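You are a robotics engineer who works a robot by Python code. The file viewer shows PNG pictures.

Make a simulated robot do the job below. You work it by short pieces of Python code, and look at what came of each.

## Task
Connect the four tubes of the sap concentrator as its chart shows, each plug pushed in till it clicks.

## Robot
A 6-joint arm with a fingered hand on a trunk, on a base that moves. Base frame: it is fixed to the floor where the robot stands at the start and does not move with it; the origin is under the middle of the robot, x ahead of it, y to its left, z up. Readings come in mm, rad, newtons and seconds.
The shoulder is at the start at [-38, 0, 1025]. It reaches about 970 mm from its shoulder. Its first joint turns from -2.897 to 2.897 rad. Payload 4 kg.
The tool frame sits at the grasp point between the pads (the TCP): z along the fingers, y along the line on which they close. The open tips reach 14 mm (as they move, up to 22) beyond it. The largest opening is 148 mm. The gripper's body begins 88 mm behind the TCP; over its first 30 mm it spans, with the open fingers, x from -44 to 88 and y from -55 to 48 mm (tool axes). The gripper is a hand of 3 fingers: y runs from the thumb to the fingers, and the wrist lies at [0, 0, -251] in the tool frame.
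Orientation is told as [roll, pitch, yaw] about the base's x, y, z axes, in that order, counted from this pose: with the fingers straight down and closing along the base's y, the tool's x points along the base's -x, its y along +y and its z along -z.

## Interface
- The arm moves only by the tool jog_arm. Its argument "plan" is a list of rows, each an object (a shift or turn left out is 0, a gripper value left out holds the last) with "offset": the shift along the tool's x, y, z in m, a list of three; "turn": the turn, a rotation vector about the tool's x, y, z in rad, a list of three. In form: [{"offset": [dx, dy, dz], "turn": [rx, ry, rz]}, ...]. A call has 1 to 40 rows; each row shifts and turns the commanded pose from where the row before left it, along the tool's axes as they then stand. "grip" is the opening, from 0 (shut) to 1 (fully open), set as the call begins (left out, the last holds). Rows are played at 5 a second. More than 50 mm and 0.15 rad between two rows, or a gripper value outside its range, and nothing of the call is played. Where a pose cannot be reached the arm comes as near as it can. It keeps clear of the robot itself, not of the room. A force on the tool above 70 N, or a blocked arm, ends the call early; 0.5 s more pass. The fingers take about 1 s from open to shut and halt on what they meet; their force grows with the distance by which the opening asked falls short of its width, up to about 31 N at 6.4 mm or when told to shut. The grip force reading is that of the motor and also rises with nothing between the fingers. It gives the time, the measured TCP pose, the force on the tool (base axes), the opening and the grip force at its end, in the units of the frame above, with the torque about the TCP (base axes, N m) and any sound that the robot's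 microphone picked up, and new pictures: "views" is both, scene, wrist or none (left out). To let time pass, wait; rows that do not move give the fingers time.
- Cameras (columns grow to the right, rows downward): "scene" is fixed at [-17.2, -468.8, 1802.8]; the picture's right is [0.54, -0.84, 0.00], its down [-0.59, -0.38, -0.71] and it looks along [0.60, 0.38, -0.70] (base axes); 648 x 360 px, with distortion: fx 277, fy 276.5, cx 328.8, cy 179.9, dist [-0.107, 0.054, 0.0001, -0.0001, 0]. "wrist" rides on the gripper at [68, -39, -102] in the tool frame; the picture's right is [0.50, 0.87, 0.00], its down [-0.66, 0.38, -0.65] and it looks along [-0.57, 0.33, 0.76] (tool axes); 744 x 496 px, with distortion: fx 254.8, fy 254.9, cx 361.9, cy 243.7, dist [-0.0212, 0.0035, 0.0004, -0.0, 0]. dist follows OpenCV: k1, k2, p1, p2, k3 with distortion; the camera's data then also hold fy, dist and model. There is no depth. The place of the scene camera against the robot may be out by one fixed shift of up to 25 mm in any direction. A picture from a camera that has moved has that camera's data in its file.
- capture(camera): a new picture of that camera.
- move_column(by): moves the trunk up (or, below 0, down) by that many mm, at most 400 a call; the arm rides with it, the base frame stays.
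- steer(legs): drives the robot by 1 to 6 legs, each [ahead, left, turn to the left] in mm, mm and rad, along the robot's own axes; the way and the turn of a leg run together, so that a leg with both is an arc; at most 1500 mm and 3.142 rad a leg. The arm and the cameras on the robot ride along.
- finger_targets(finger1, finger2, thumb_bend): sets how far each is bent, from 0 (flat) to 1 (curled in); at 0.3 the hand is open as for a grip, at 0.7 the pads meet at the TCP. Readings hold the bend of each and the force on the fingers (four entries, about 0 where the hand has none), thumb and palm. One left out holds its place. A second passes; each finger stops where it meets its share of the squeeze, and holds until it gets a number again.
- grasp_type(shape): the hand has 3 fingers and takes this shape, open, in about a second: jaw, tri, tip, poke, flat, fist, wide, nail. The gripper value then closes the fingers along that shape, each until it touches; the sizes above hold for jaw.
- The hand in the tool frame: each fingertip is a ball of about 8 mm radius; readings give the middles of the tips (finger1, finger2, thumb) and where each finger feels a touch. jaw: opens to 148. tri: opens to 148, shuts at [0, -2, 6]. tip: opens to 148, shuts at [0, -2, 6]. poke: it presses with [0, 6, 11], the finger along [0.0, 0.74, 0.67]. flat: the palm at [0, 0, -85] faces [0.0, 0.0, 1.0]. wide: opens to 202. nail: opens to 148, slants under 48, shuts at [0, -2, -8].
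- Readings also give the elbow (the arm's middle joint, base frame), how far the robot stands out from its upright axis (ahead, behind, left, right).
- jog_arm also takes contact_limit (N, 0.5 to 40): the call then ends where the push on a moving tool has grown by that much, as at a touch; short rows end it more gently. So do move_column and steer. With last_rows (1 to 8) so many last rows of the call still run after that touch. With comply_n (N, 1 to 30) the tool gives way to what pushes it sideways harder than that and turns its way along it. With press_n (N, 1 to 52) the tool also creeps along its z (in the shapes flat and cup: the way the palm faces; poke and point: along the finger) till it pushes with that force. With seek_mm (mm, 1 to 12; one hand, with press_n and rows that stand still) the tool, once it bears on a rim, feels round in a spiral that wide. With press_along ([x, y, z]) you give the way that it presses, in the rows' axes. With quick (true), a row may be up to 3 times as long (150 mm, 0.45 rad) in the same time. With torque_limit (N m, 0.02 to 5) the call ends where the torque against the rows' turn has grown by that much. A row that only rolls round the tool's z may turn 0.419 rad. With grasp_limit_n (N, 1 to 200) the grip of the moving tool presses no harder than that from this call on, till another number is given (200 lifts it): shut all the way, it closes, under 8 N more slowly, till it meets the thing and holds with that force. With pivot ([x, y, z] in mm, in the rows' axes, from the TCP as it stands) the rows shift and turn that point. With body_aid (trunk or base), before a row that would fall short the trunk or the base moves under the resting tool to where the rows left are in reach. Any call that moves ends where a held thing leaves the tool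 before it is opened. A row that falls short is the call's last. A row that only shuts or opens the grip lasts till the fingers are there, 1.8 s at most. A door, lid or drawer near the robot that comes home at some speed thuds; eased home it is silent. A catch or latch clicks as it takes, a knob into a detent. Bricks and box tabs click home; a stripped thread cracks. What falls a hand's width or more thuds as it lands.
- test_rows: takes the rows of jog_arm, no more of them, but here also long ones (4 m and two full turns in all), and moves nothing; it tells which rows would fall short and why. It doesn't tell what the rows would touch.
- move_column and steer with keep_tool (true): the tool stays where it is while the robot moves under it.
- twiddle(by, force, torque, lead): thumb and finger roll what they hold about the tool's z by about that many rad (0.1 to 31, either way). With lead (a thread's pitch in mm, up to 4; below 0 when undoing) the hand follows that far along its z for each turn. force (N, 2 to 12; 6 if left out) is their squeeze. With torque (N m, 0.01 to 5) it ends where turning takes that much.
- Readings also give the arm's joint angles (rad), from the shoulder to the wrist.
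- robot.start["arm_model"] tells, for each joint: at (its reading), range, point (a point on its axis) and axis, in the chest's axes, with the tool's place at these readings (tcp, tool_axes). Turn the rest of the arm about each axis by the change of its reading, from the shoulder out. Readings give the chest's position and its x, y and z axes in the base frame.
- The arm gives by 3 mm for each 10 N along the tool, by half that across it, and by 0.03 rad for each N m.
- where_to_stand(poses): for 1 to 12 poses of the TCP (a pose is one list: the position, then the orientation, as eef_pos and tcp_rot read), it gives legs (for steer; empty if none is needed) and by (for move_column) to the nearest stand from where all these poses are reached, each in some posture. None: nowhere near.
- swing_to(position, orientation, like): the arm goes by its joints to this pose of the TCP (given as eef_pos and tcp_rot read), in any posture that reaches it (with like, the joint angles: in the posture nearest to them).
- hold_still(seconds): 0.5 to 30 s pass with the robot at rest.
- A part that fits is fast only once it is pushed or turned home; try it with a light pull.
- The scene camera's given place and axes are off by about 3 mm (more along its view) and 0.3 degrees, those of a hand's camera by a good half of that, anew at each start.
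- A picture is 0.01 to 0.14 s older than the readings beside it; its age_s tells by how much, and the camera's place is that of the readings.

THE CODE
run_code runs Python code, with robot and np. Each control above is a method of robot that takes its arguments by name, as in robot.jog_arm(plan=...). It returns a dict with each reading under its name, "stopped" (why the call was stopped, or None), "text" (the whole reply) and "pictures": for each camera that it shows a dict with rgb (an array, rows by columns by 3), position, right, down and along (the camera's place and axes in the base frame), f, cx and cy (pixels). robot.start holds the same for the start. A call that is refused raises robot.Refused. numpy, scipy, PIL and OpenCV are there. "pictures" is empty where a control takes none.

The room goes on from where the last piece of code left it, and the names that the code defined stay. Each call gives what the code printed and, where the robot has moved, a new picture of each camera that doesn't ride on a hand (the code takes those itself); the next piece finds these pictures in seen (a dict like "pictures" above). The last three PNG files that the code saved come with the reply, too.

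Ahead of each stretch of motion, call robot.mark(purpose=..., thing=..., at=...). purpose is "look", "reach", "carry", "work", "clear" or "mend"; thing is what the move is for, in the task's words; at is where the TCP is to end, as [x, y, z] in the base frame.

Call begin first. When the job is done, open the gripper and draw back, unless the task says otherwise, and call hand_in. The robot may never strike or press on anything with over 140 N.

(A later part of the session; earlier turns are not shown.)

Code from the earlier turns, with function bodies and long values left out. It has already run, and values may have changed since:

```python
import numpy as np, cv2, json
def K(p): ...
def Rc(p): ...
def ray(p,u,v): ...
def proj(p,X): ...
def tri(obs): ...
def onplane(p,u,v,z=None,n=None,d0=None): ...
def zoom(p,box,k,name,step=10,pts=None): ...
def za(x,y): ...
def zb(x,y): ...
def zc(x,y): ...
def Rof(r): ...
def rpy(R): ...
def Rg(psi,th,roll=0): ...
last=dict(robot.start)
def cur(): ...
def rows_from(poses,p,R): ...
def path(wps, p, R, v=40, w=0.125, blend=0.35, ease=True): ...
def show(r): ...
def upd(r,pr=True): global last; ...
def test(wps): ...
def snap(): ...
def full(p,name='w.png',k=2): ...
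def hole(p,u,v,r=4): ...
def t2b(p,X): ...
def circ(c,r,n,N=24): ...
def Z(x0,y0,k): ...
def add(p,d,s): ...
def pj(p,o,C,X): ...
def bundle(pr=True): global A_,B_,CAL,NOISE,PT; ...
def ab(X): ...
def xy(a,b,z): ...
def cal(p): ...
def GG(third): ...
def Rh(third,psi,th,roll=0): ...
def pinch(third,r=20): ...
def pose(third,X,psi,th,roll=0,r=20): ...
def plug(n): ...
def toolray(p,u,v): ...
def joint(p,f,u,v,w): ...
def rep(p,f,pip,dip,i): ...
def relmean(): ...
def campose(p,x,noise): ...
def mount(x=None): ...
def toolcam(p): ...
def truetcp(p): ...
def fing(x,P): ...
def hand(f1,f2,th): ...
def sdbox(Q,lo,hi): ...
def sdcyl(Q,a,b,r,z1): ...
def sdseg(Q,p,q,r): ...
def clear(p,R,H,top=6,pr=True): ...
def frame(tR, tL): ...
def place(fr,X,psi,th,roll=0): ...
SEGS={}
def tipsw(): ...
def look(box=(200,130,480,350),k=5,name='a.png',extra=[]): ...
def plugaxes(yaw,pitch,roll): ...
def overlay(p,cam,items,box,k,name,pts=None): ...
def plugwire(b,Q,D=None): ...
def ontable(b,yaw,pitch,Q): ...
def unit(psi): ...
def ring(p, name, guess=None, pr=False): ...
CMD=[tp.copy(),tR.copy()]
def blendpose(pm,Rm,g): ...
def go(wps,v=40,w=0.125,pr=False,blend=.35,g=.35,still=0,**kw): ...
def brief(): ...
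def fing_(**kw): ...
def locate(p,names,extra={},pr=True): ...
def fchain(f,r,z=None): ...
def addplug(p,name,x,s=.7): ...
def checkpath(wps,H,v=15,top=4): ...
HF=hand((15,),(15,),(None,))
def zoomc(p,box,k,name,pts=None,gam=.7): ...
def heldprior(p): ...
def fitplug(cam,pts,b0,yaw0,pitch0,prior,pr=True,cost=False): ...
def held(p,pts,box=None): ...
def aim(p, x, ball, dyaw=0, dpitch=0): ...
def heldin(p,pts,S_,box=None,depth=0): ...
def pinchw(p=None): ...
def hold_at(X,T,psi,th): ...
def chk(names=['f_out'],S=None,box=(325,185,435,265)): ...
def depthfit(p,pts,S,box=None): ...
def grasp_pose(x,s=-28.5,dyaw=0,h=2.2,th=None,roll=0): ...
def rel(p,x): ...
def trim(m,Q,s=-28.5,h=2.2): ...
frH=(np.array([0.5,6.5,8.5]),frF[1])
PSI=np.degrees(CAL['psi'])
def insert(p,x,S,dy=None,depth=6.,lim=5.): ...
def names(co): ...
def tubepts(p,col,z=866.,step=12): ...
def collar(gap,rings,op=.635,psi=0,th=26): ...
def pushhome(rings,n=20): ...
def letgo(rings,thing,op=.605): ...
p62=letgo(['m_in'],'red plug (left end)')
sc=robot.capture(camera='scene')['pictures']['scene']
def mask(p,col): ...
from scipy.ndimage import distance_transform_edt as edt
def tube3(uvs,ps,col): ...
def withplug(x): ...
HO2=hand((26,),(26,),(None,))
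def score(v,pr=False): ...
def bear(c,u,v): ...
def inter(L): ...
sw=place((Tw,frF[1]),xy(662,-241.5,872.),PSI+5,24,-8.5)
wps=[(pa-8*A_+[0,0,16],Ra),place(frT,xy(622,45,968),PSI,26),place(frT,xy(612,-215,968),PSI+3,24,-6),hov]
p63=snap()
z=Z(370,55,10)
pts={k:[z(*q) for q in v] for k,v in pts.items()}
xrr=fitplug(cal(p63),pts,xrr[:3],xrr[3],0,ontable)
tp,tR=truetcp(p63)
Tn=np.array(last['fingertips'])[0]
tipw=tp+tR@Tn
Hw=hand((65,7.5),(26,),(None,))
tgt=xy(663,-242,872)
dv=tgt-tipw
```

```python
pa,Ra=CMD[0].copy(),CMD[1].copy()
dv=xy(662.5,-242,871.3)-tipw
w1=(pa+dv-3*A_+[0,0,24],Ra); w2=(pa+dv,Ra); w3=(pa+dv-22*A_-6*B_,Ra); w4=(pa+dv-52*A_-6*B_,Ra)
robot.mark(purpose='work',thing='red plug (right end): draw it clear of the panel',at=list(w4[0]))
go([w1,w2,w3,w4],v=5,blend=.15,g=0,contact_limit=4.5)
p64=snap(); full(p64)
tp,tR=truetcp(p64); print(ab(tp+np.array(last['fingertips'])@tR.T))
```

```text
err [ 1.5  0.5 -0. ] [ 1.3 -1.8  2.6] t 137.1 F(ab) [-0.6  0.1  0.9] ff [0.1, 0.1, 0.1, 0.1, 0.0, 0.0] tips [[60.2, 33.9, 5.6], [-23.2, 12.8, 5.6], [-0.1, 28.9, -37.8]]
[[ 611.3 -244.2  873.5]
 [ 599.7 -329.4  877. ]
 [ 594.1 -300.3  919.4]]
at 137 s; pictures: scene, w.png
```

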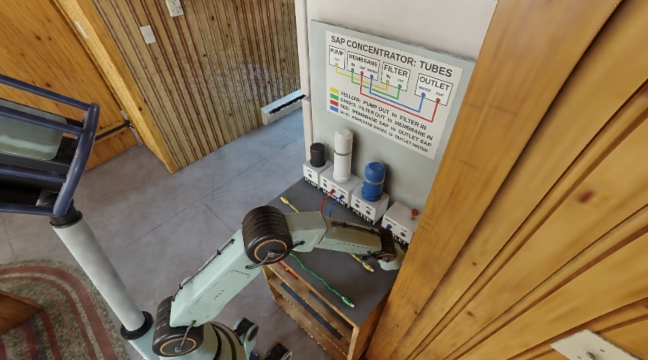

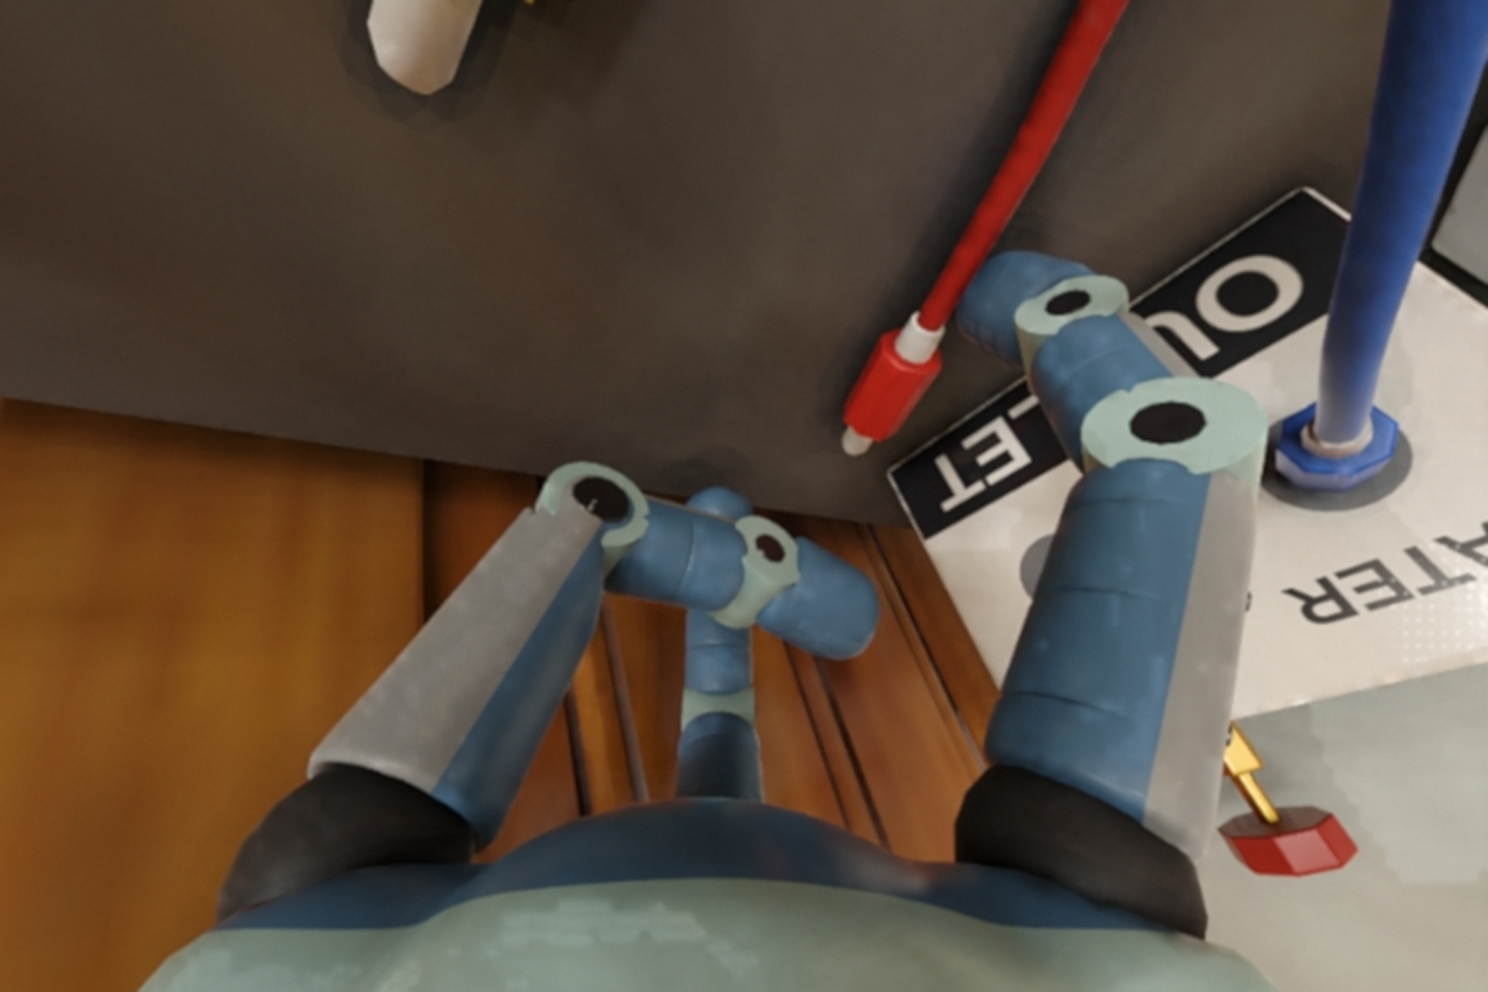

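```python
zoomc(p64,(405,140,495,235),11,'a.png')
```

```text
at 137 s; pictures: a.png
```

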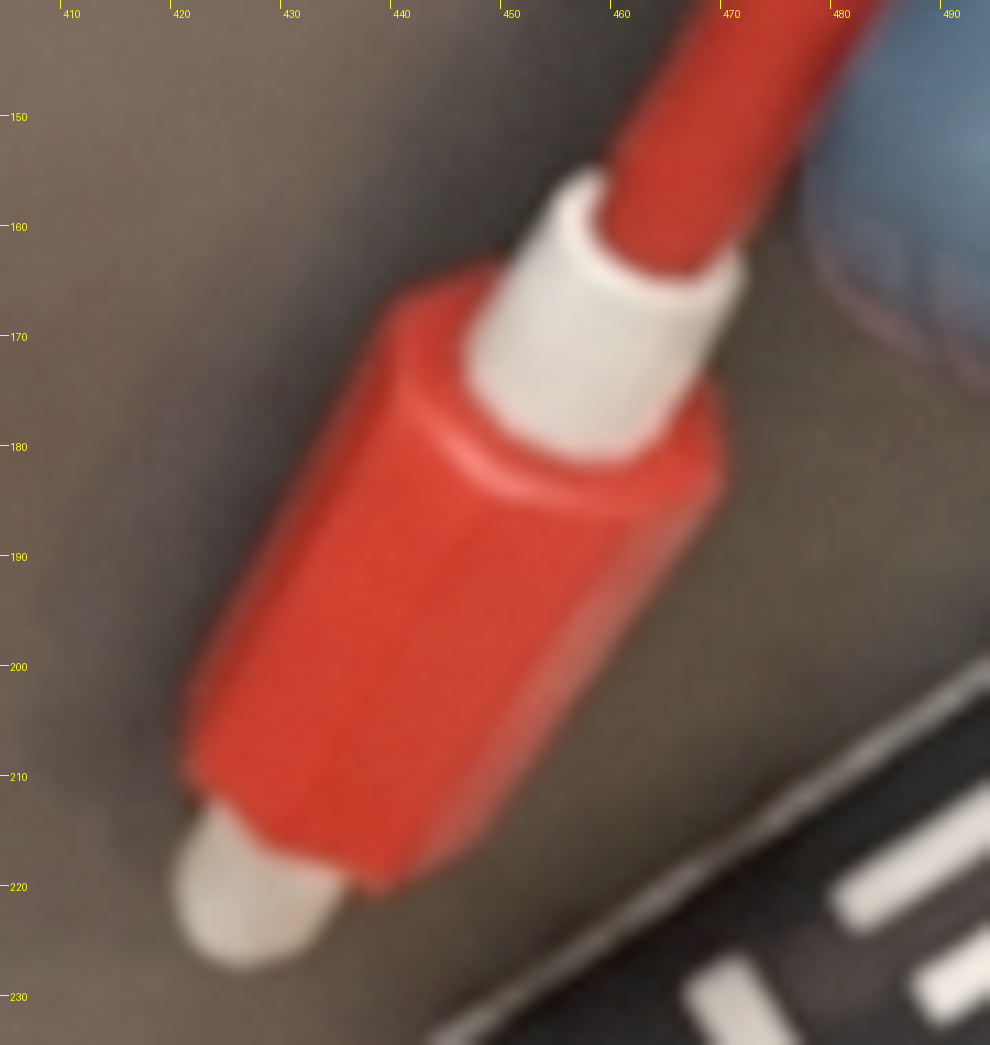

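```python
z=Z(405,140,11)
pts=dict(body=[(365,345),(195,670),(700,520),(500,805)], col=[(515,255),(715,345)], colfront=[(530,445)], colrear=[(630,270)], bodyfront=[(280,852)], ball=[(215,962),(172,880),(305,945)])
pts={k:[z(*q) for q in v] for k,v in pts.items()}
xrr=fitplug(cal(p64),pts,xy(630,-300,869.5),PSI-65,0,ontable); print(ab(xrr[:3]),xrr[3]-PSI)
for k in ('pb','pn','pt'): SEGS.pop(k,None)
for dy in (0,6,12):
    g_=grasp_pose(xrr,h=1.0,dyaw=dy); print(dy,'wrist',ab(g_[0]+g_[1]@[0,0,-251])); clear(*g_,HO2,top=9)
```

```text
fit [ 571.4 -392.7  869.6  -68.5   -0.2] res [ 0.4  0.3  0.3  0.4 -0.3 -0.2  0.6 -0.4 -0.4  0.2 -0.1 -0.1] prior [ 0.4 -0.4] sd [0.5 0.4 0.3 0.5 0.4]
[ 628.  -293.8  869.6] -59.05065011238702
0 wrist [ 560.3 -180.8 1105.9]
[(-4.0, 'th', 'br2'), (0.8, 'f1', 'table'), (0.8, 'f2', 'table'), (8.5, 'f1', 'br1'), (12.8, 'f1', 'outlet'), (12.8, 'th', 'br3'), (14.3, 'f1', 'br2'), (22.9, 'palm', 'br1'), (24.7, 'palm', 'br2')]
6 wrist [ 551.3 -186.9 1105.9]
[(0.1, 'th', 'br2'), (0.8, 'f1', 'table'), (0.8, 'f2', 'table'), (5.2, 'f1', 'br1'), (11.0, 'f1', 'br2'), (11.3, 'th', 'br3'), (15.4, 'f1', 'outlet'), (25.0, 'palm', 'br1'), (25.1, 'palm', 'br2')]
12 wrist [ 543.  -193.8 1105.9]
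[(0.8, 'f1', 'table'), (0.8, 'f2', 'table'), (2.3, 'f1', 'br1'), (4.8, 'th', 'br2'), (7.3, 'f1', 'br2'), (11.6, 'th', 'br3'), (18.4, 'f1', 'outlet'), (25.9, 'palm', 'br2'), (27.3, 'th', 'table')]
at 137 s; pictures: none, as the robot has not moved
```

```python
def centre_px(p,col,rows,u0,u1):
    M=mask(p,col); out=[]
    for v in rows:
        u=np.nonzero(M[v,u0:u1])[0]
        if len(u)>3: out.append((u0+(u.min()+u.max())/2,v))
    return out
A1=centre_px(p63,'blue',range(2,70,12),440,560); 
def tri_tube(p,uvs,others,col):
    c=cal(p); out=[]
    for uv in uvs:
        zs=np.arange(880,930,.5); X=np.array([onplane(c,*uv,z=zz) for zz in zs]); cost=np.zeros(len(zs))
        for q in others:
            M=mask(q,col); D=edt(~M)-edt(M); w=proj(cal(q),X); ok=(w[:,0]>0)&(w[:,0]<743)&(w[:,1]>0)&(w[:,1]<495)
            cost+=np.where(ok,np.minimum(D[w[:,1].clip(0,495).round().astype(int),w[:,0].clip(0,743).round().astype(int)],8),8)
        i=cost.argmin(); out.append((*ab(X[i]).round(0),round(cost[i],1)))
    return np.array(out)
print(tri_tube(p63,A1,[p64],'blue'))
z=Z(340,205,14)
print(tube3([z(*q) for q in [(600,395),(560,430),(520,470),(480,508),(440,545),(370,598)]],[p64,p63],'blue'))
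```

```text
[[ 611.  -213.   919.    -2. ]
 [ 615.  -214.   919.    -1. ]
 [ 613.  -216.   926.     1. ]
 [ 619.  -216.   926.    -4.5]
 [ 624.  -216.   928.    -5.1]
 [ 629.  -216.   928.    -5. ]]
[[ 627.  -217.   928.    -4.6]
 [ 617.  -212.   918.    -5.2]
 [ 601.  -211.   916.     3.5]
 [ 586.  -209.   914.     1.3]
 [ 571.  -207.   911.     1. ]
 [ 572.  -189.   864.    16. ]]
at 137 s; pictures: none, as the robot has not moved
```

```python
SEGS.update(br2=(np.array([632,-215.6,921.]),np.array([571,-207,911.]),4),br3=(np.array([571,-207,911.]),np.array([535,-183,896.]),4),br4=(np.array([535,-183,896.]),np.array([502,-118,884.]),4))
for dy in (0,5,10):
  for th in (18,22):
    g_=grasp_pose(xrr,s=-27.5,h=1.0,dyaw=dy,th=th); o=[c for c in clear(*g_,HO2,pr=False) if c[2]!='table']; o2=[c for c in clear(g_[0]+[0,0,24],g_[1],HO2,pr=False) if c[2]!='table']; print(dy,th,o[:4],o2[:3])
```

```text
0 18 [(-1.7, 'th', 'br2'), (5.9, 'th', 'br3'), (10.5, 'f1', 'outlet'), (12.8, 'f1', 'br1')] [(9.8, 'th', 'br2'), (10.5, 'f1', 'outlet'), (20.3, 'th', 'br3')]
0 22 [(-5.9, 'th', 'br2'), (1.1, 'th', 'br3'), (9.4, 'f1', 'br1'), (12.3, 'f1', 'outlet')] [(6.8, 'th', 'br2'), (12.3, 'f1', 'outlet'), (15.9, 'th', 'br3')]
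5 18 [(1.4, 'th', 'br2'), (5.7, 'th', 'br3'), (9.8, 'f1', 'br1'), (12.4, 'f1', 'outlet')] [(12.3, 'th', 'br2'), (12.4, 'f1', 'outlet'), (17.1, 'f1', 'br1')]
5 22 [(-2.5, 'th', 'br2'), (0.8, 'th', 'br3'), (6.6, 'f1', 'br1'), (13.3, 'f1', 'br2')] [(9.5, 'th', 'br2'), (14.4, 'f1', 'outlet'), (15.2, 'f1', 'br1')]
10 18 [(4.8, 'th', 'br2'), (7.0, 'f1', 'br1'), (7.0, 'th', 'br3'), (14.4, 'f1', 'br2')] [(14.0, 'f1', 'br1'), (14.6, 'f1', 'outlet'), (15.0, 'th', 'br2')]
10 22 [(1.3, 'th', 'br2'), (2.5, 'th', 'br3'), (4.0, 'f1', 'br1'), (10.6, 'f1', 'br2')] [(12.3, 'f1', 'br1'), (12.4, 'th', 'br2'), (16.6, 'th', 'br3')]
at 137 s; pictures: none, as the robot has not moved
```

```python
g_=grasp_pose(xrr,s=-27.5,h=1.0,dyaw=6,th=18.5)
pa,Ra=CMD[0].copy(),CMD[1].copy()
w1=(pa+2*A_+2*B_+[0,0,27],Ra)
checkpath([w1],hand((69,),(26,),(None,)))
robot.mark(purpose='reach',thing='red plug (right end)',at=list(g_[0]))
go([w1],v=14)
fing_(finger1=.605)
w2=(g_[0]+[0,0,24],g_[1]); checkpath([w2],HO2,top=6)
go([w2],v=16,w=.125)
p65=snap(); full(p65); zoomc(p65,(310,140,420,230),11,'a.png',pts=proj(cal(p65),[xrr[:3]]))
```

```text
[(9.5, 'f2', 'wall'), (14.0, 'f1', 'br2'), (15.2, 'f1', 'table'), (18.5, 'f1', 'br1')]
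err [ 0.7 -1.  -0. ] [ 0.4 -0.8  2.4] t 138.3 F(ab) [-0.7  0.3  0.9] ff [0.0, 0.1, 0.0, 0.1, 0.0, 0.1] tips [[60.2, 33.9, 5.6], [-23.2, 12.8, 5.6], [-0.1, 28.9, -37.8]]
t 139.4 F(ab) [-0.   0.  -0.1] ff [0.0, 0.0, 0.0, 0.0, 0.0, 0.1] tips [[23.6, 14.3, 5.9], [-23.2, 12.8, 5.6], [0.2, 28.1, -37.9]]
   bend [0.6, 0.6, 1.0]
[(11.4, 'f2', 'wall'), (12.4, 'th', 'br2'), (13.1, 'f1', 'outlet'), (15.3, 'f1', 'br1'), (19.4, 'f1', 'br2'), (19.8, 'th', 'br3')]
err [ 0.1 -0.6  0. ] [0.8 0.4 2.3] t 141.7 F(ab) [ 0.6  0.1 -0.2] ff [0.0, 0.0, 0.0, 0.0, 0.0, 0.0] tips [[23.6, 14.3, 5.9], [-23.2, 12.8, 5.6], [0.0, 29.0, -37.6]]
at 142 s; pictures: scene, w.png, a.png
```

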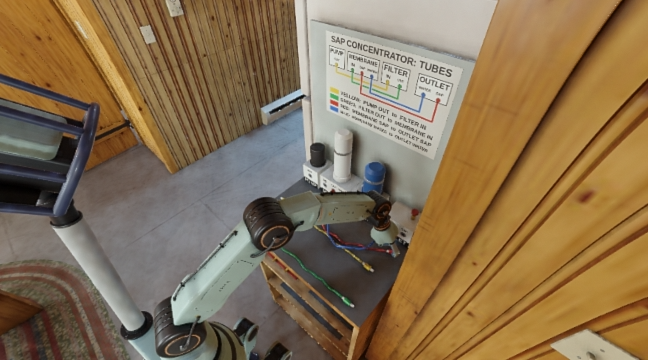

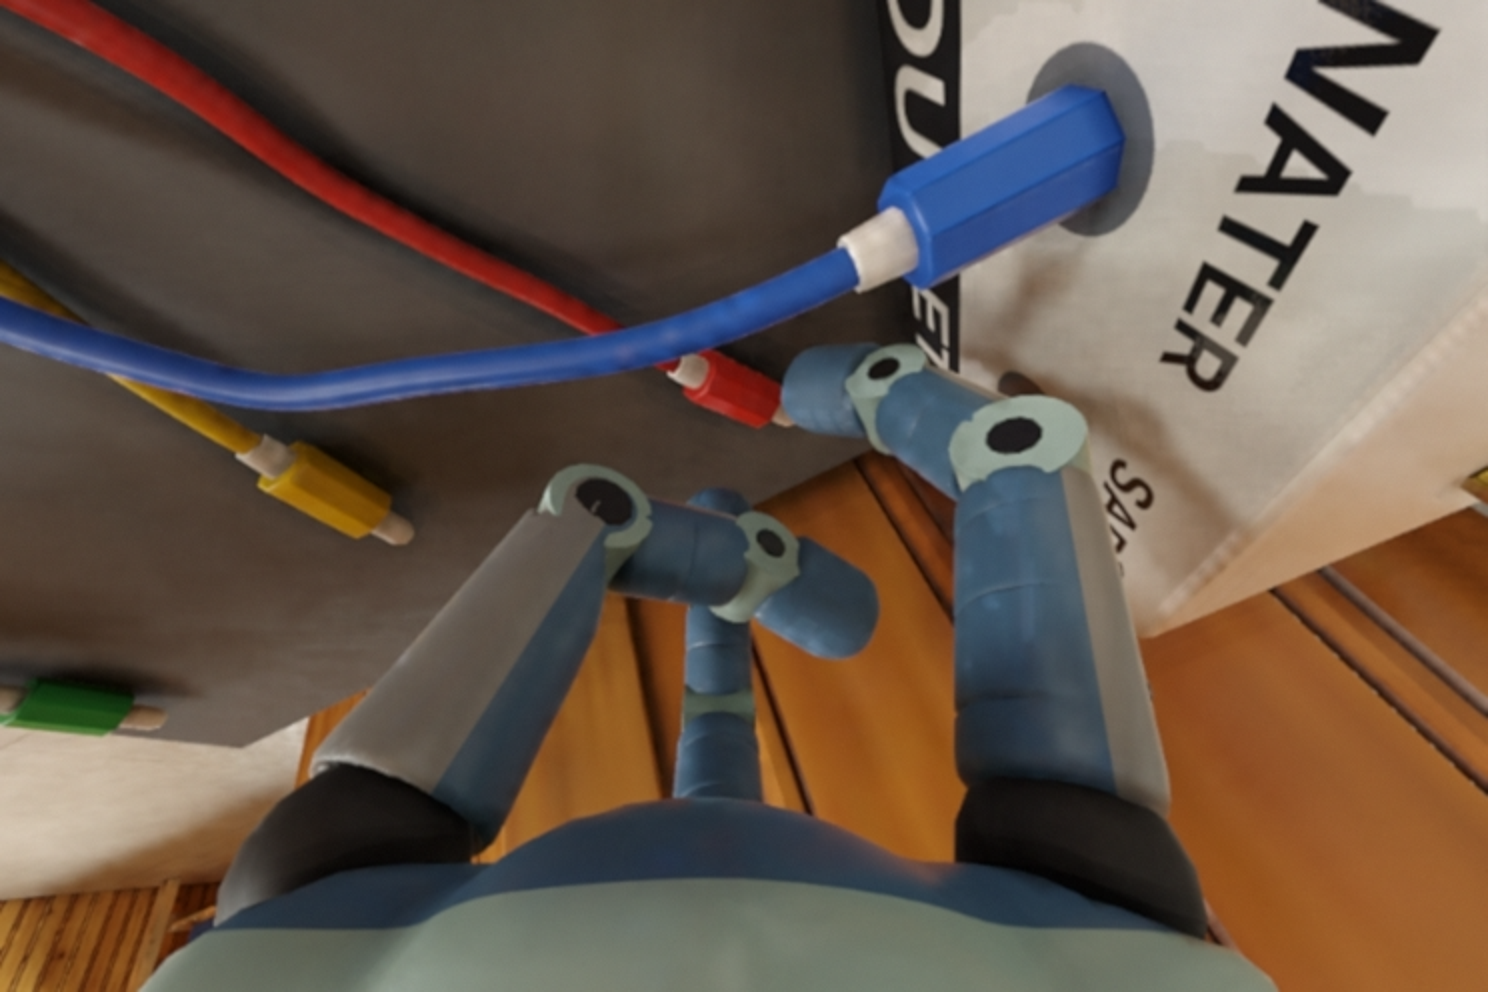

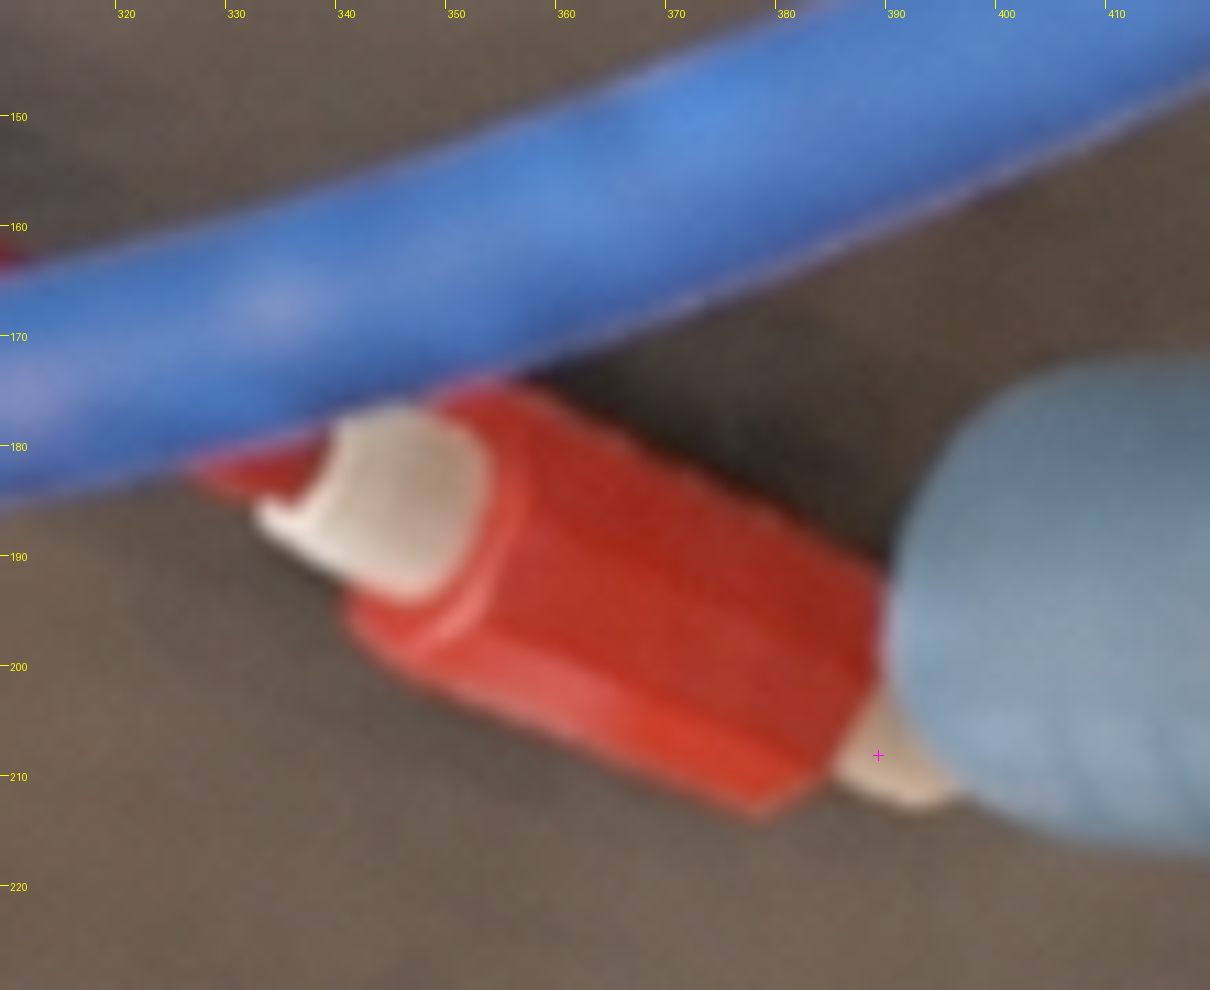

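```python
ring(p65,'o_wat',pr=True); locate(p65,['o_wat'])
z=Z(310,140,11)
pts=dict(body=[(540,395),(850,552),(440,692),(730,808)], col=[(305,560)], colfront=[(488,490),(450,575)], colrear=[(325,480)], bodyfront=[(858,722),(800,795)], ball=[(905,812),(950,800)])
pts={k:[z(*q) for q in v] for k,v in pts.items()}
xrr=fitplug(cal(p65),pts,xrr[:3],xrr[3],0,ontable); print(ab(xrr[:3]),xrr[3]-PSI)
m,Q=rel(p65,xrr)
d=np.array([-27.5,0,.8])-m
tp,tR=truetcp(p65); clear(tp+Q@d,tR,HO2,top=7)
print(tri_tube(p65,[(420,135),(380,152),(340,169),(300,179),(250,185),(200,191),(150,196),(100,190)],[p64,p63,sc if False else p62],'blue'))
```

```text
o_wat n 29 r 11.96 rms 0.03 off [ 0.  -0.1 -0. ]
loc [ 0.   0.1 -0. ] [ 0. -0.  0.] res [-0. -0.]
fit [ 573.6 -393.1  869.3  -69.6   -0.5] res [ 0.   0.1  0.3  0.1 -0.1  0.5  0.4 -0.3 -0.4 -0.1 -0.1 -0.1] prior [-0.4 -1.1] sd [0.2 0.4 0.3 0.5 0.4]
[ 630.3 -293.8  869.3] -60.127387442502794
open [[-24.0, 22.0, 28.0], [-19.6, -24.6, 27.8]]
pinch in plug frame [-27.4  -2.2  25.8] hand-cmd [ 0.8 -0.8  0.6]
[(0.2, 'f1', 'table'), (0.2, 'f2', 'table'), (0.8, 'th', 'br2'), (6.1, 'th', 'br3'), (8.5, 'f1', 'br1'), (10.4, 'f1', 'outlet'), (17.0, 'f1', 'br2')]
[[ 640.  -212.   926.     5. ]
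 [ 629.  -213.   922.     5. ]
 [ 617.  -214.   920.     4.7]
 [ 605.  -212.   918.    13. ]
 [ 590.  -209.   914.    10.2]
 [ 575.  -205.   909.     6.9]
 [ 551.  -204.   894.    21.8]
 [ 547.  -193.   900.    15. ]]
at 142 s; pictures: none, as the robot has not moved
```

```python
go([(CMD[0]+Q@d,CMD[1])],v=10,g=0,contact_limit=6)
p66=snap(); locate(p66,['o_wat']); m,Q=rel(p66,xrr)
if abs(m[2]-1.1)<.9 and abs(m[1])<2:
    fing_(finger1=.68,finger2=.68)
    p66=snap(); locate(p66,['o_wat']); rel(p66,xrr)
overlay(p66,cal(p66),[(xrr[:3],plugaxes(xrr[3],xrr[4],0))],(310,170,440,280),9,'b.png'); full(p66)
```

```text
err [-0.   1.   0.8] [0.5 0.3 3.5] t 143.3 F(ab) [-0.1 -0.3 -0.3] ff [0.0, 0.0, 0.1, 0.1, 0.1, 0.1] tips [[23.6, 14.3, 5.9], [-23.2, 12.8, 5.6], [0.0, 29.0, -37.6]]
loc [-0.2 -0.5  0.3] [-0.2 -0.  -0.2] res [0.  0.1]
open [[-25.0, 24.2, 3.4], [-20.6, -22.4, 3.2]]
pinch in plug frame [-28.4  -0.    1.2] hand-cmd [ 0.3 -0.   1. ]
t 144.5 F(ab) [ 0.4 -0.7  2.6] ff [12.3, 13.8, 0.0, 0.1, 0.0, 0.1] tips [[13.9, 3.9, 7.8], [-12.5, 4.0, 7.3], [0.4, 28.2, -37.7]]
   >> touch: [[7.9, 3.1, 7.8], [-8.2, 3.5, 9.0], -]
   bend [0.67, 0.67, 1.0]
loc [0.5 0.  0.7] [-0.2 -0.2  0.1] res [0.1 0. ]
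open [[-32.7, 13.4, 0.8], [-29.4, -12.8, 1.2]]
pinch in plug frame [-28.1  -0.    3.6] hand-cmd [ 0.5 -0.2  3.4]
at 144 s; pictures: scene, b.png, w.png
```

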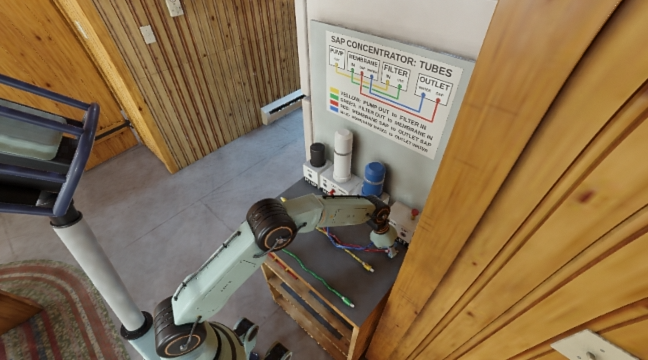

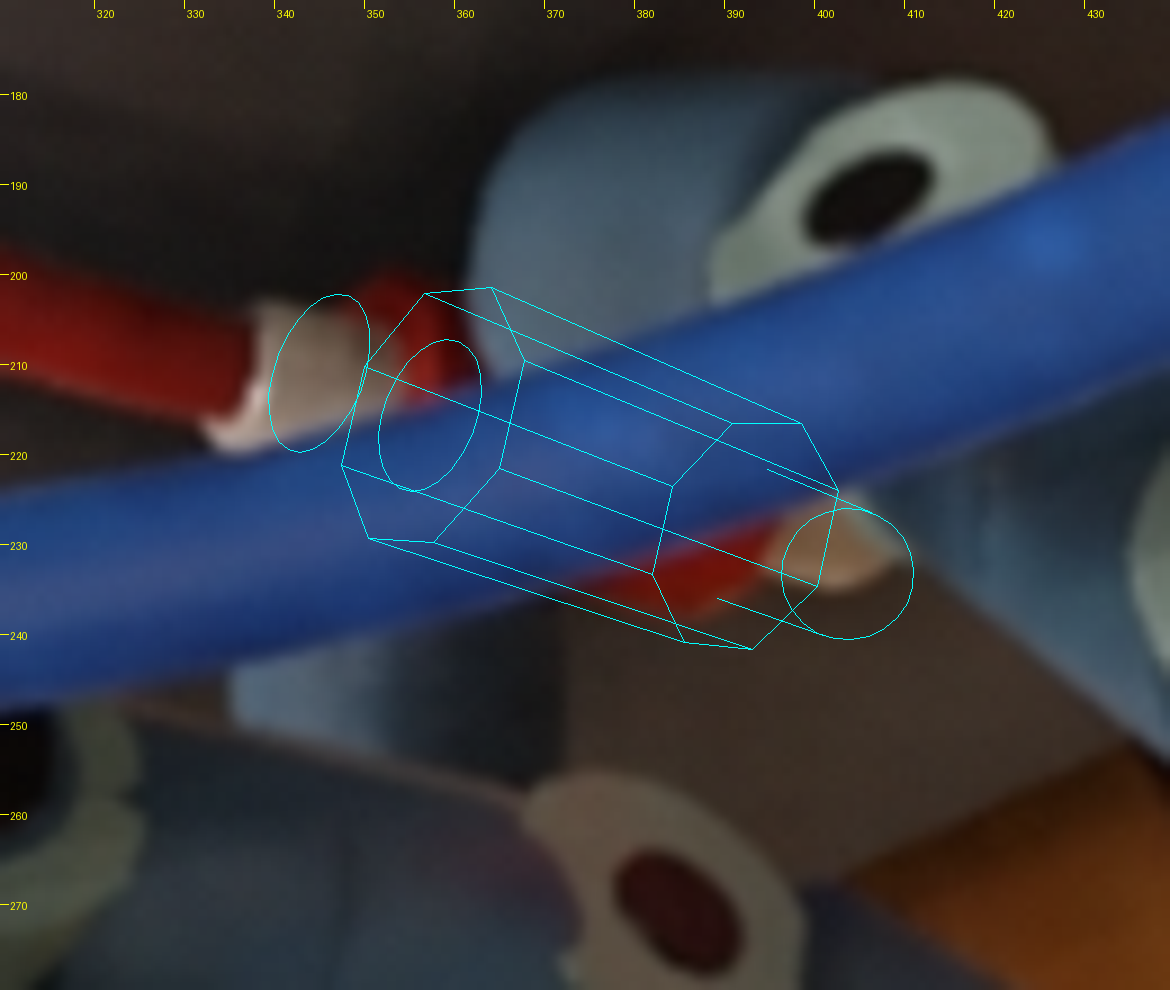

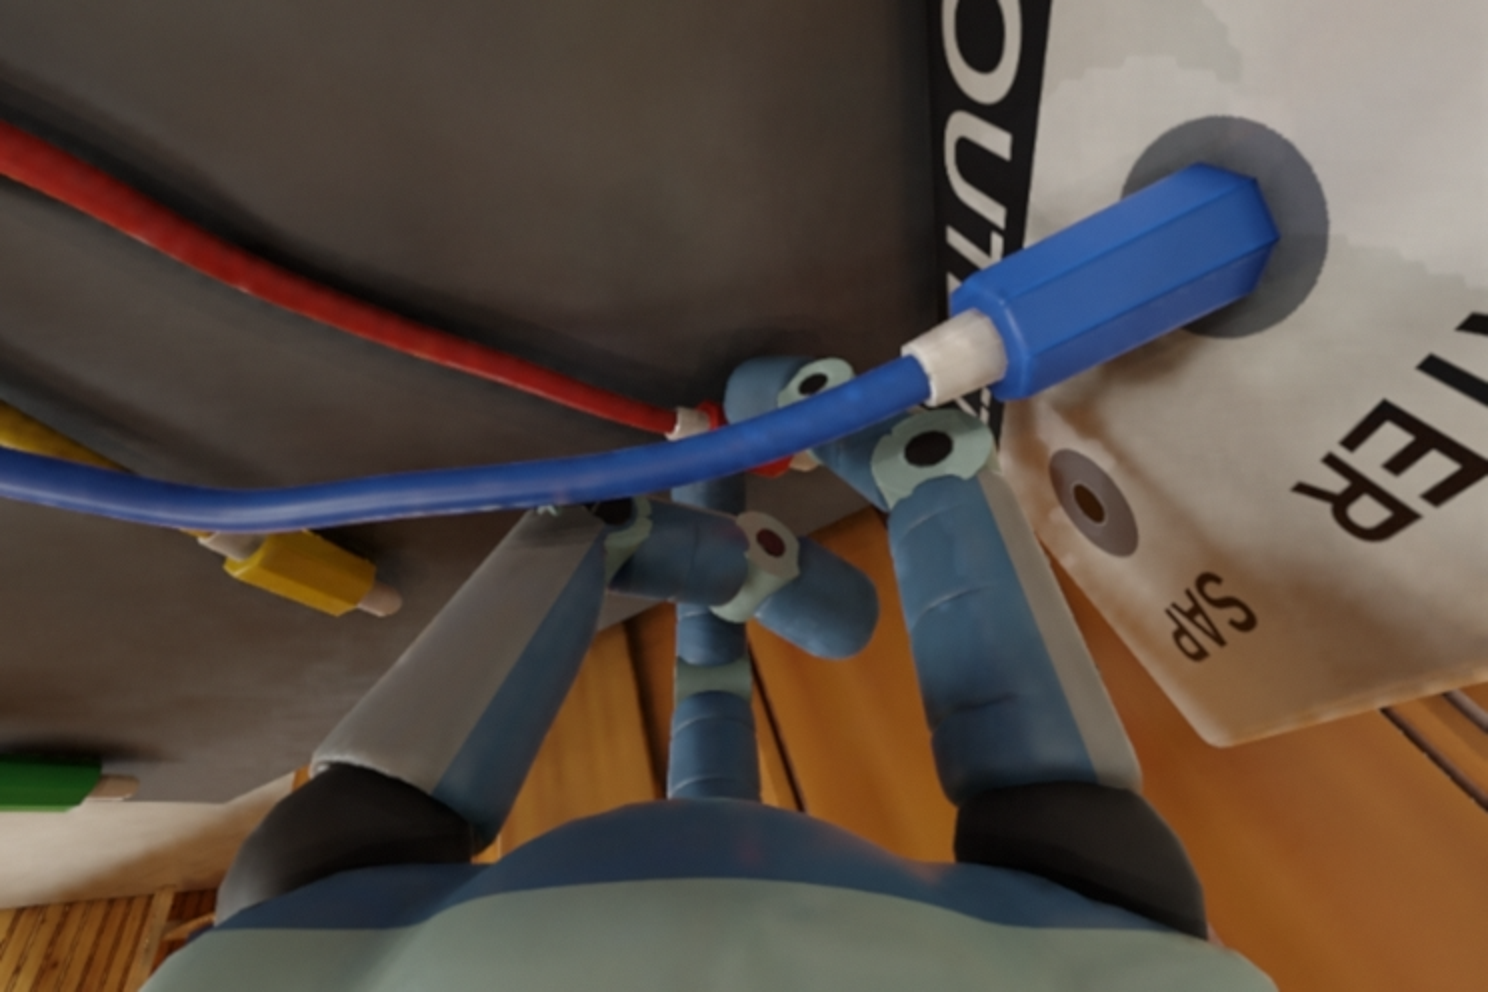

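```python
S_=PT['o_sap']
pa,Ra=CMD[0].copy(),CMD[1].copy()
wps=[(pa+[0,0,26],Ra),place(frH,S_-82*A_+0*B_+[0,0,-2],PSI-30,19),place(frH,S_-76*A_-2*B_+[0,0,2],PSI-4,20),place(frH,S_-45*A_+[0,0,2],PSI,20)]
checkpath(wps,HF,top=8)
robot.mark(purpose='carry',thing='red plug (right end) to OUTLET SAP',at=list(wps[-1][0]))
go(wps,v=16,w=.10)
p67=snap(); full(p67)
ring(p67,'o_wat',pr=True); locate(p67,['o_wat'])
zoomc(p67,(325,185,435,265),12,'a.png',pts=proj(cal(p67),[S_]))
```

```text
[(6.5, 'th', 'br2'), (12.0, 'f1', 'br1'), (12.1, 'f1', 'table'), (12.1, 'f2', 'table'), (13.3, 'th', 'br3'), (14.2, 'f1', 'outlet'), (21.1, 'f1', 'br2'), (26.5, 'th', 'br1')]
err [1.4 0.8 0. ] [ 1.3 -4.2 -3.6] t 147.8 F(ab) [0.4 0.7 0.2] ff [12.4, 12.3, 0.0, 0.1, 0.0, 0.1] tips [[11.1, 11.6, 7.6], [-14.1, 7.2, 7.9], [0.5, 28.8, -37.2]]
   >> touch: [[5.1, 9.0, 8.4], [-10.5, 8.1, 8.8], -]
o_wat n 34 r 12.01 rms 0.01 off [ 0.   0.4 -1.1]
loc [ 0.4 -0.4  0.6] [-0.3 -0.5 -0.2] res [0.1 0.2]
at 148 s; pictures: scene, w.png, a.png
```

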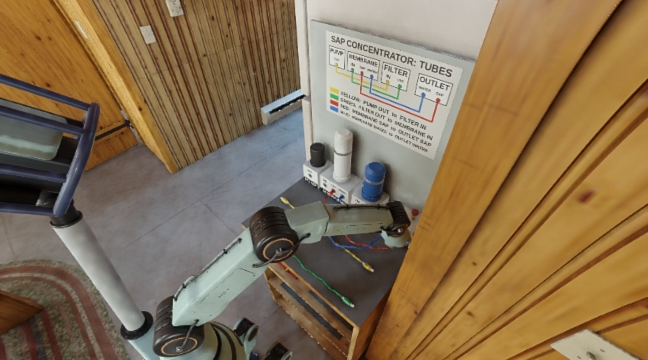

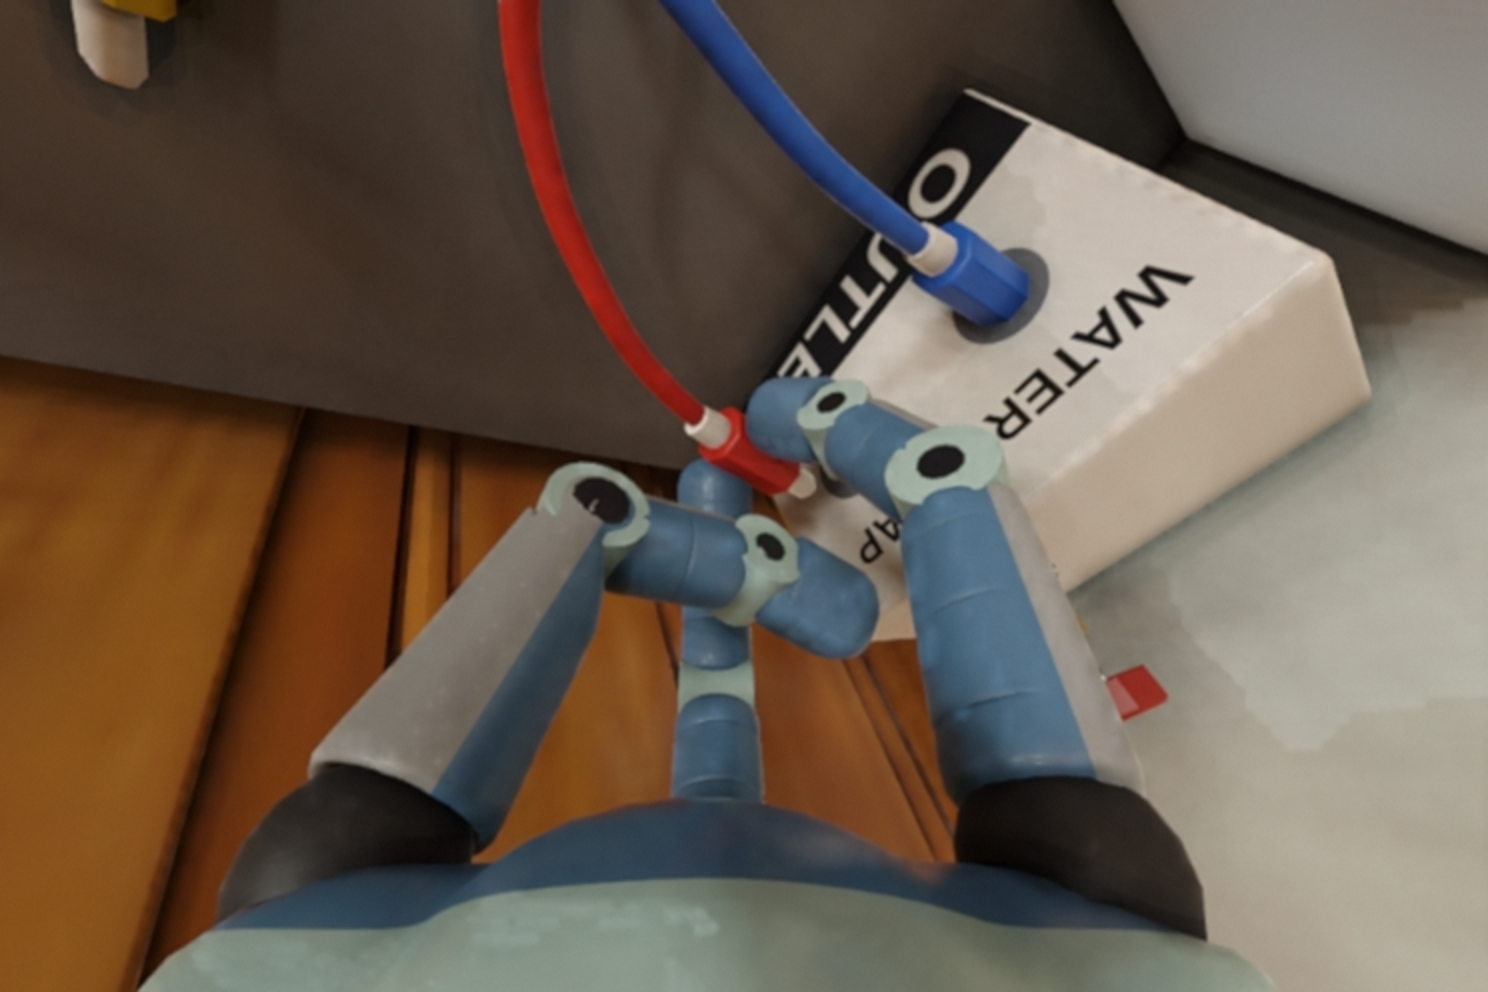

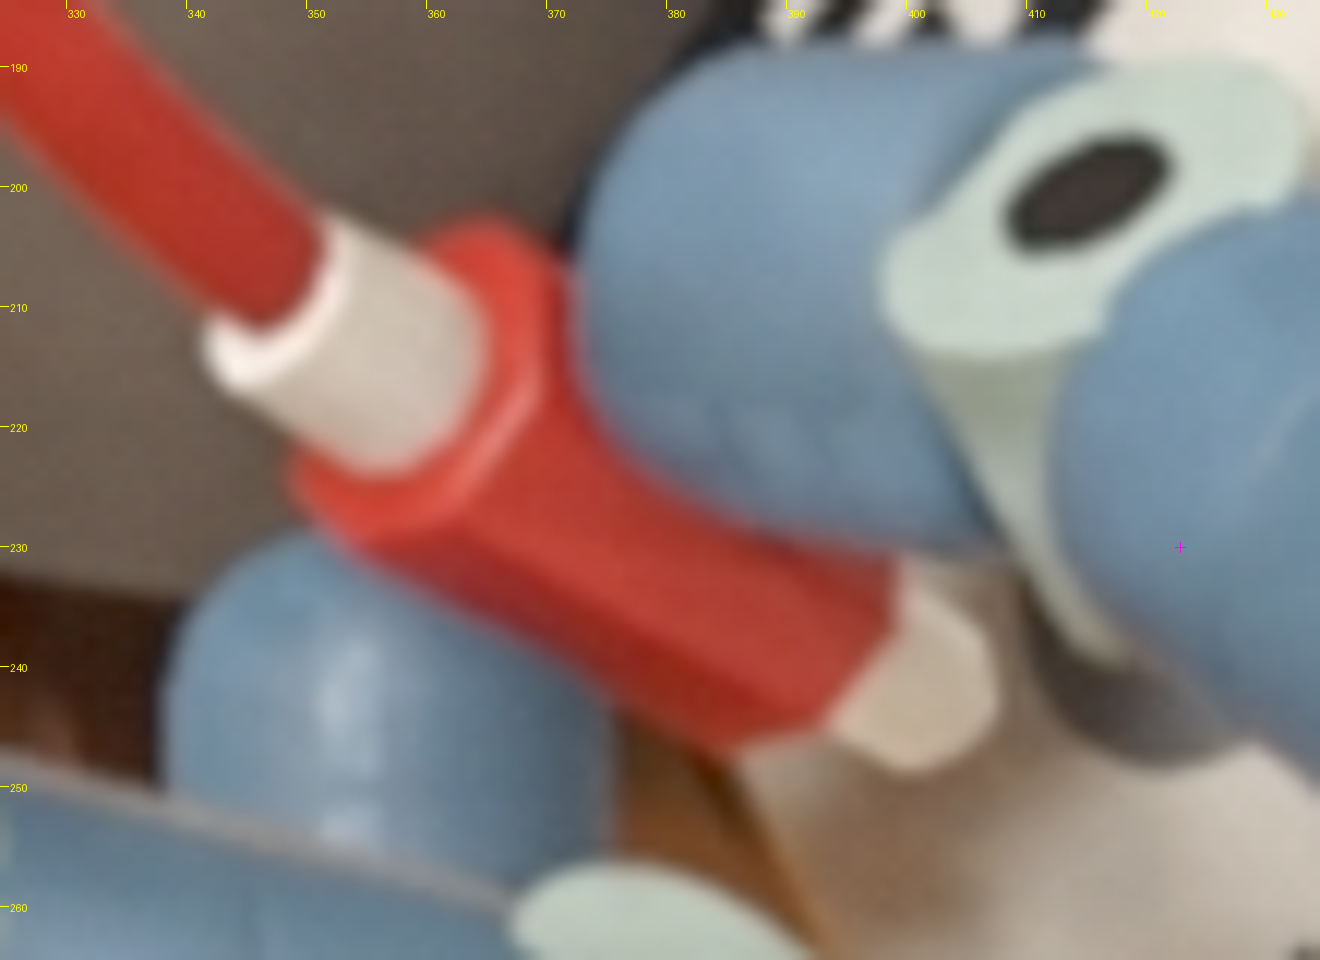

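```python
z=Z(325,185,12)
pts=dict(body=[(370,572),(690,745),(540,240)], col=[(385,235),(275,420)], colfront=[(486,350),(440,448)], colrear=[(310,295)], bodyfront=[(897,610),(835,712)], ball=[(915,772),(998,700),(965,620)])
pts={k:[z(*q) for q in v] for k,v in pts.items()}
xh=held(p67,pts,(325,185,435,265))
print(ab(xh[:3]-S_))
```

```text
fit [ 605.4 -389.   925.7  -24.5    5.1] res [ 0.2  0.1  0.2 -0.2 -0.3  0.4  0.6 -0.7 -0.3 -0.2 -0.   0.2 -0. ] prior [-0.1 -0.2  0.3] sd [0.5 0.5 0.4 0.4 0.6]
ball [ 660.9 -284.5  925.7] yaw vs panel -15.1 pitch 5.1 tips in plug frame [[-26.5, 12.6, 2.2], [-24.1, -12.8, 0.1]]
[-15.7  -8.5   4.9]
at 148 s; pictures: b.png
```

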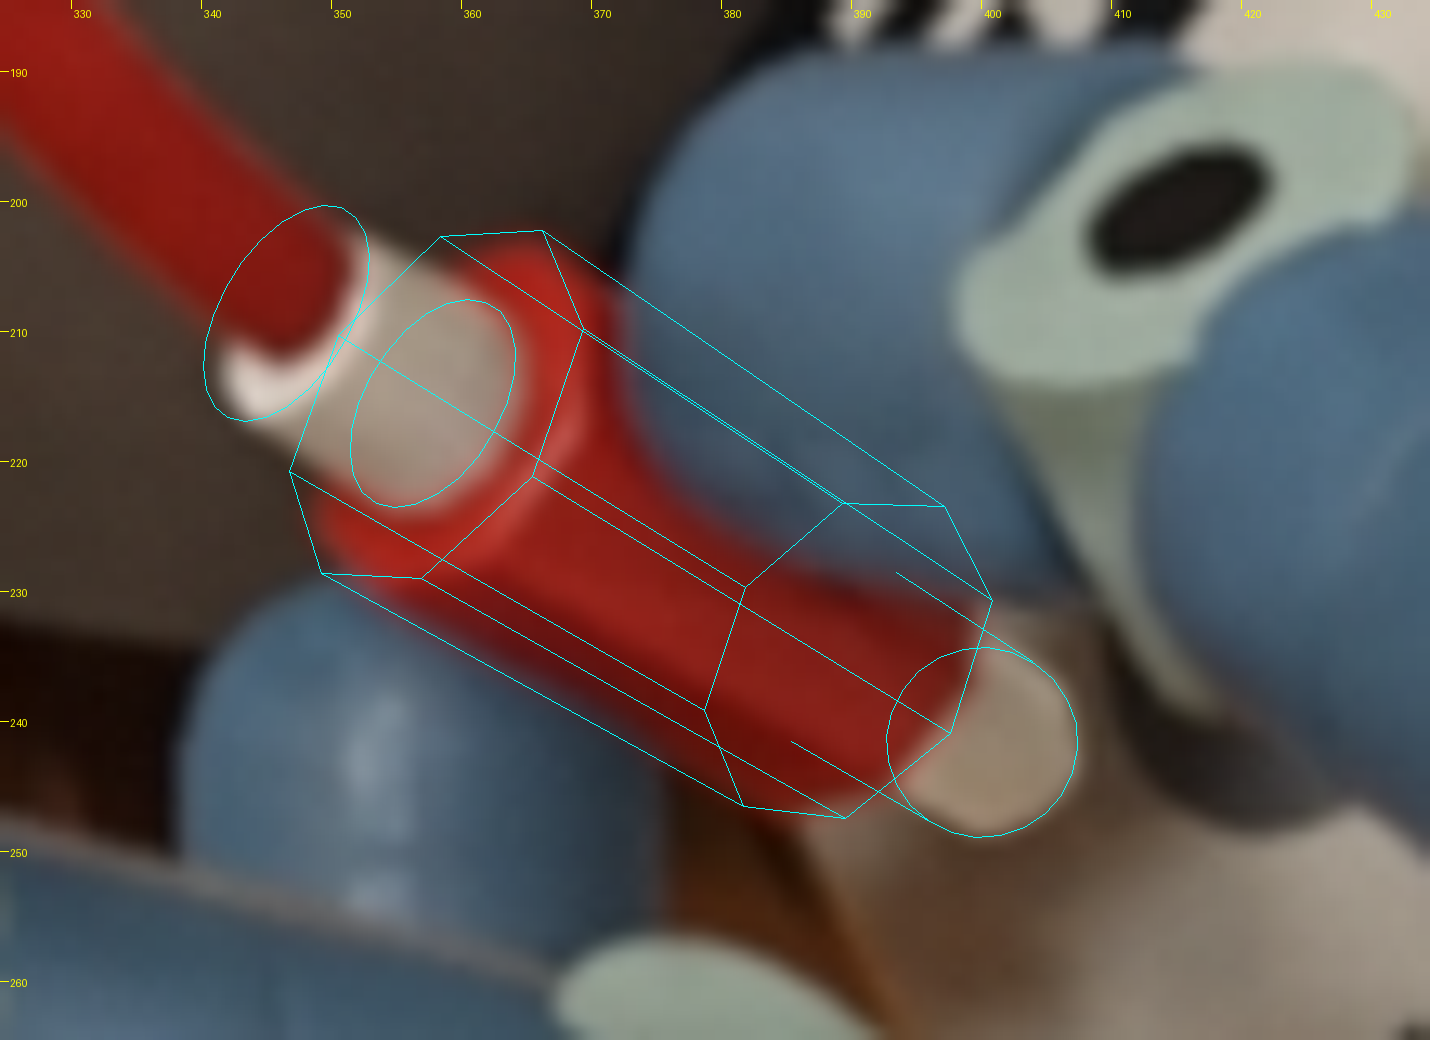

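```python
Hh=hand((16,7.6),(16,7.9),(None,))
wa=aim(p67,xh,S_-8*A_+1*B_,6,0); wb=aim(p67,xh,S_+1.5*A_,6,0)
Th=pinchw(p67)[1]; print(Th,'hand-cmd',ab(truetcp(p67)[0]-CMD[0]))
wc=hold_at(S_-19*A_+[0,0,1.],Th,PSI+3,23)
for w_ in (wa,wb,wc): print(ab(w_[0]+w_[1]@Th-S_)); clear(*w_,Hh,top=5)
```

```text
[-1.5  9.   9.1] hand-cmd [ 1.9 -0.3  0. ]
[-34.9   5.   -2.5]
[(9.2, 'f1', 'br1'), (14.8, 'f1', 'br2'), (18.8, 'f2', 'outlet'), (23.0, 'th', 'outlet'), (25.2, 'f1', 'outlet')]
[-25.4   4.   -2.5]
[(9.3, 'f2', 'outlet'), (10.0, 'f1', 'br1'), (13.6, 'th', 'outlet'), (15.7, 'f1', 'outlet'), (19.8, 'f1', 'br2')]
[-19.  -0.   1.]
[(5.3, 'f2', 'outlet'), (8.5, 'f1', 'outlet'), (10.9, 'th', 'outlet'), (15.4, 'f1', 'br1'), (28.4, 'f1', 'br2')]
at 148 s; pictures: none, as the robot has not moved
```

```python
robot.mark(purpose='work',thing='red plug into OUTLET SAP',at=list(wc[0]))
go([wa,wb],v=4,w=.04,contact_limit=4,g=0)
p68=chk(['o_wat'])
```

```text
err [-0.6  0.5 -0.4] [ 3.3 -0.8 -0.1] t 149.6 F(ab) [-3.9  0.9 -0.5] ff [12.8, 11.9, 0.0, 0.0, 0.1, 0.0] tips [[10.9, 10.2, 7.3], [-15.4, 5.2, 8.3], [0.8, 28.0, -37.9]]
   >> touch: [[6.4, 9.1, 8.5], [-9.4, 7.9, 8.9], -]
hand-cmd [ 0.  -0.4  0.1] pinch-socket [-26.8   2.7  -3. ] moment [0.03, 0.04, 0.0]
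at 150 s; pictures: scene, a.png
```

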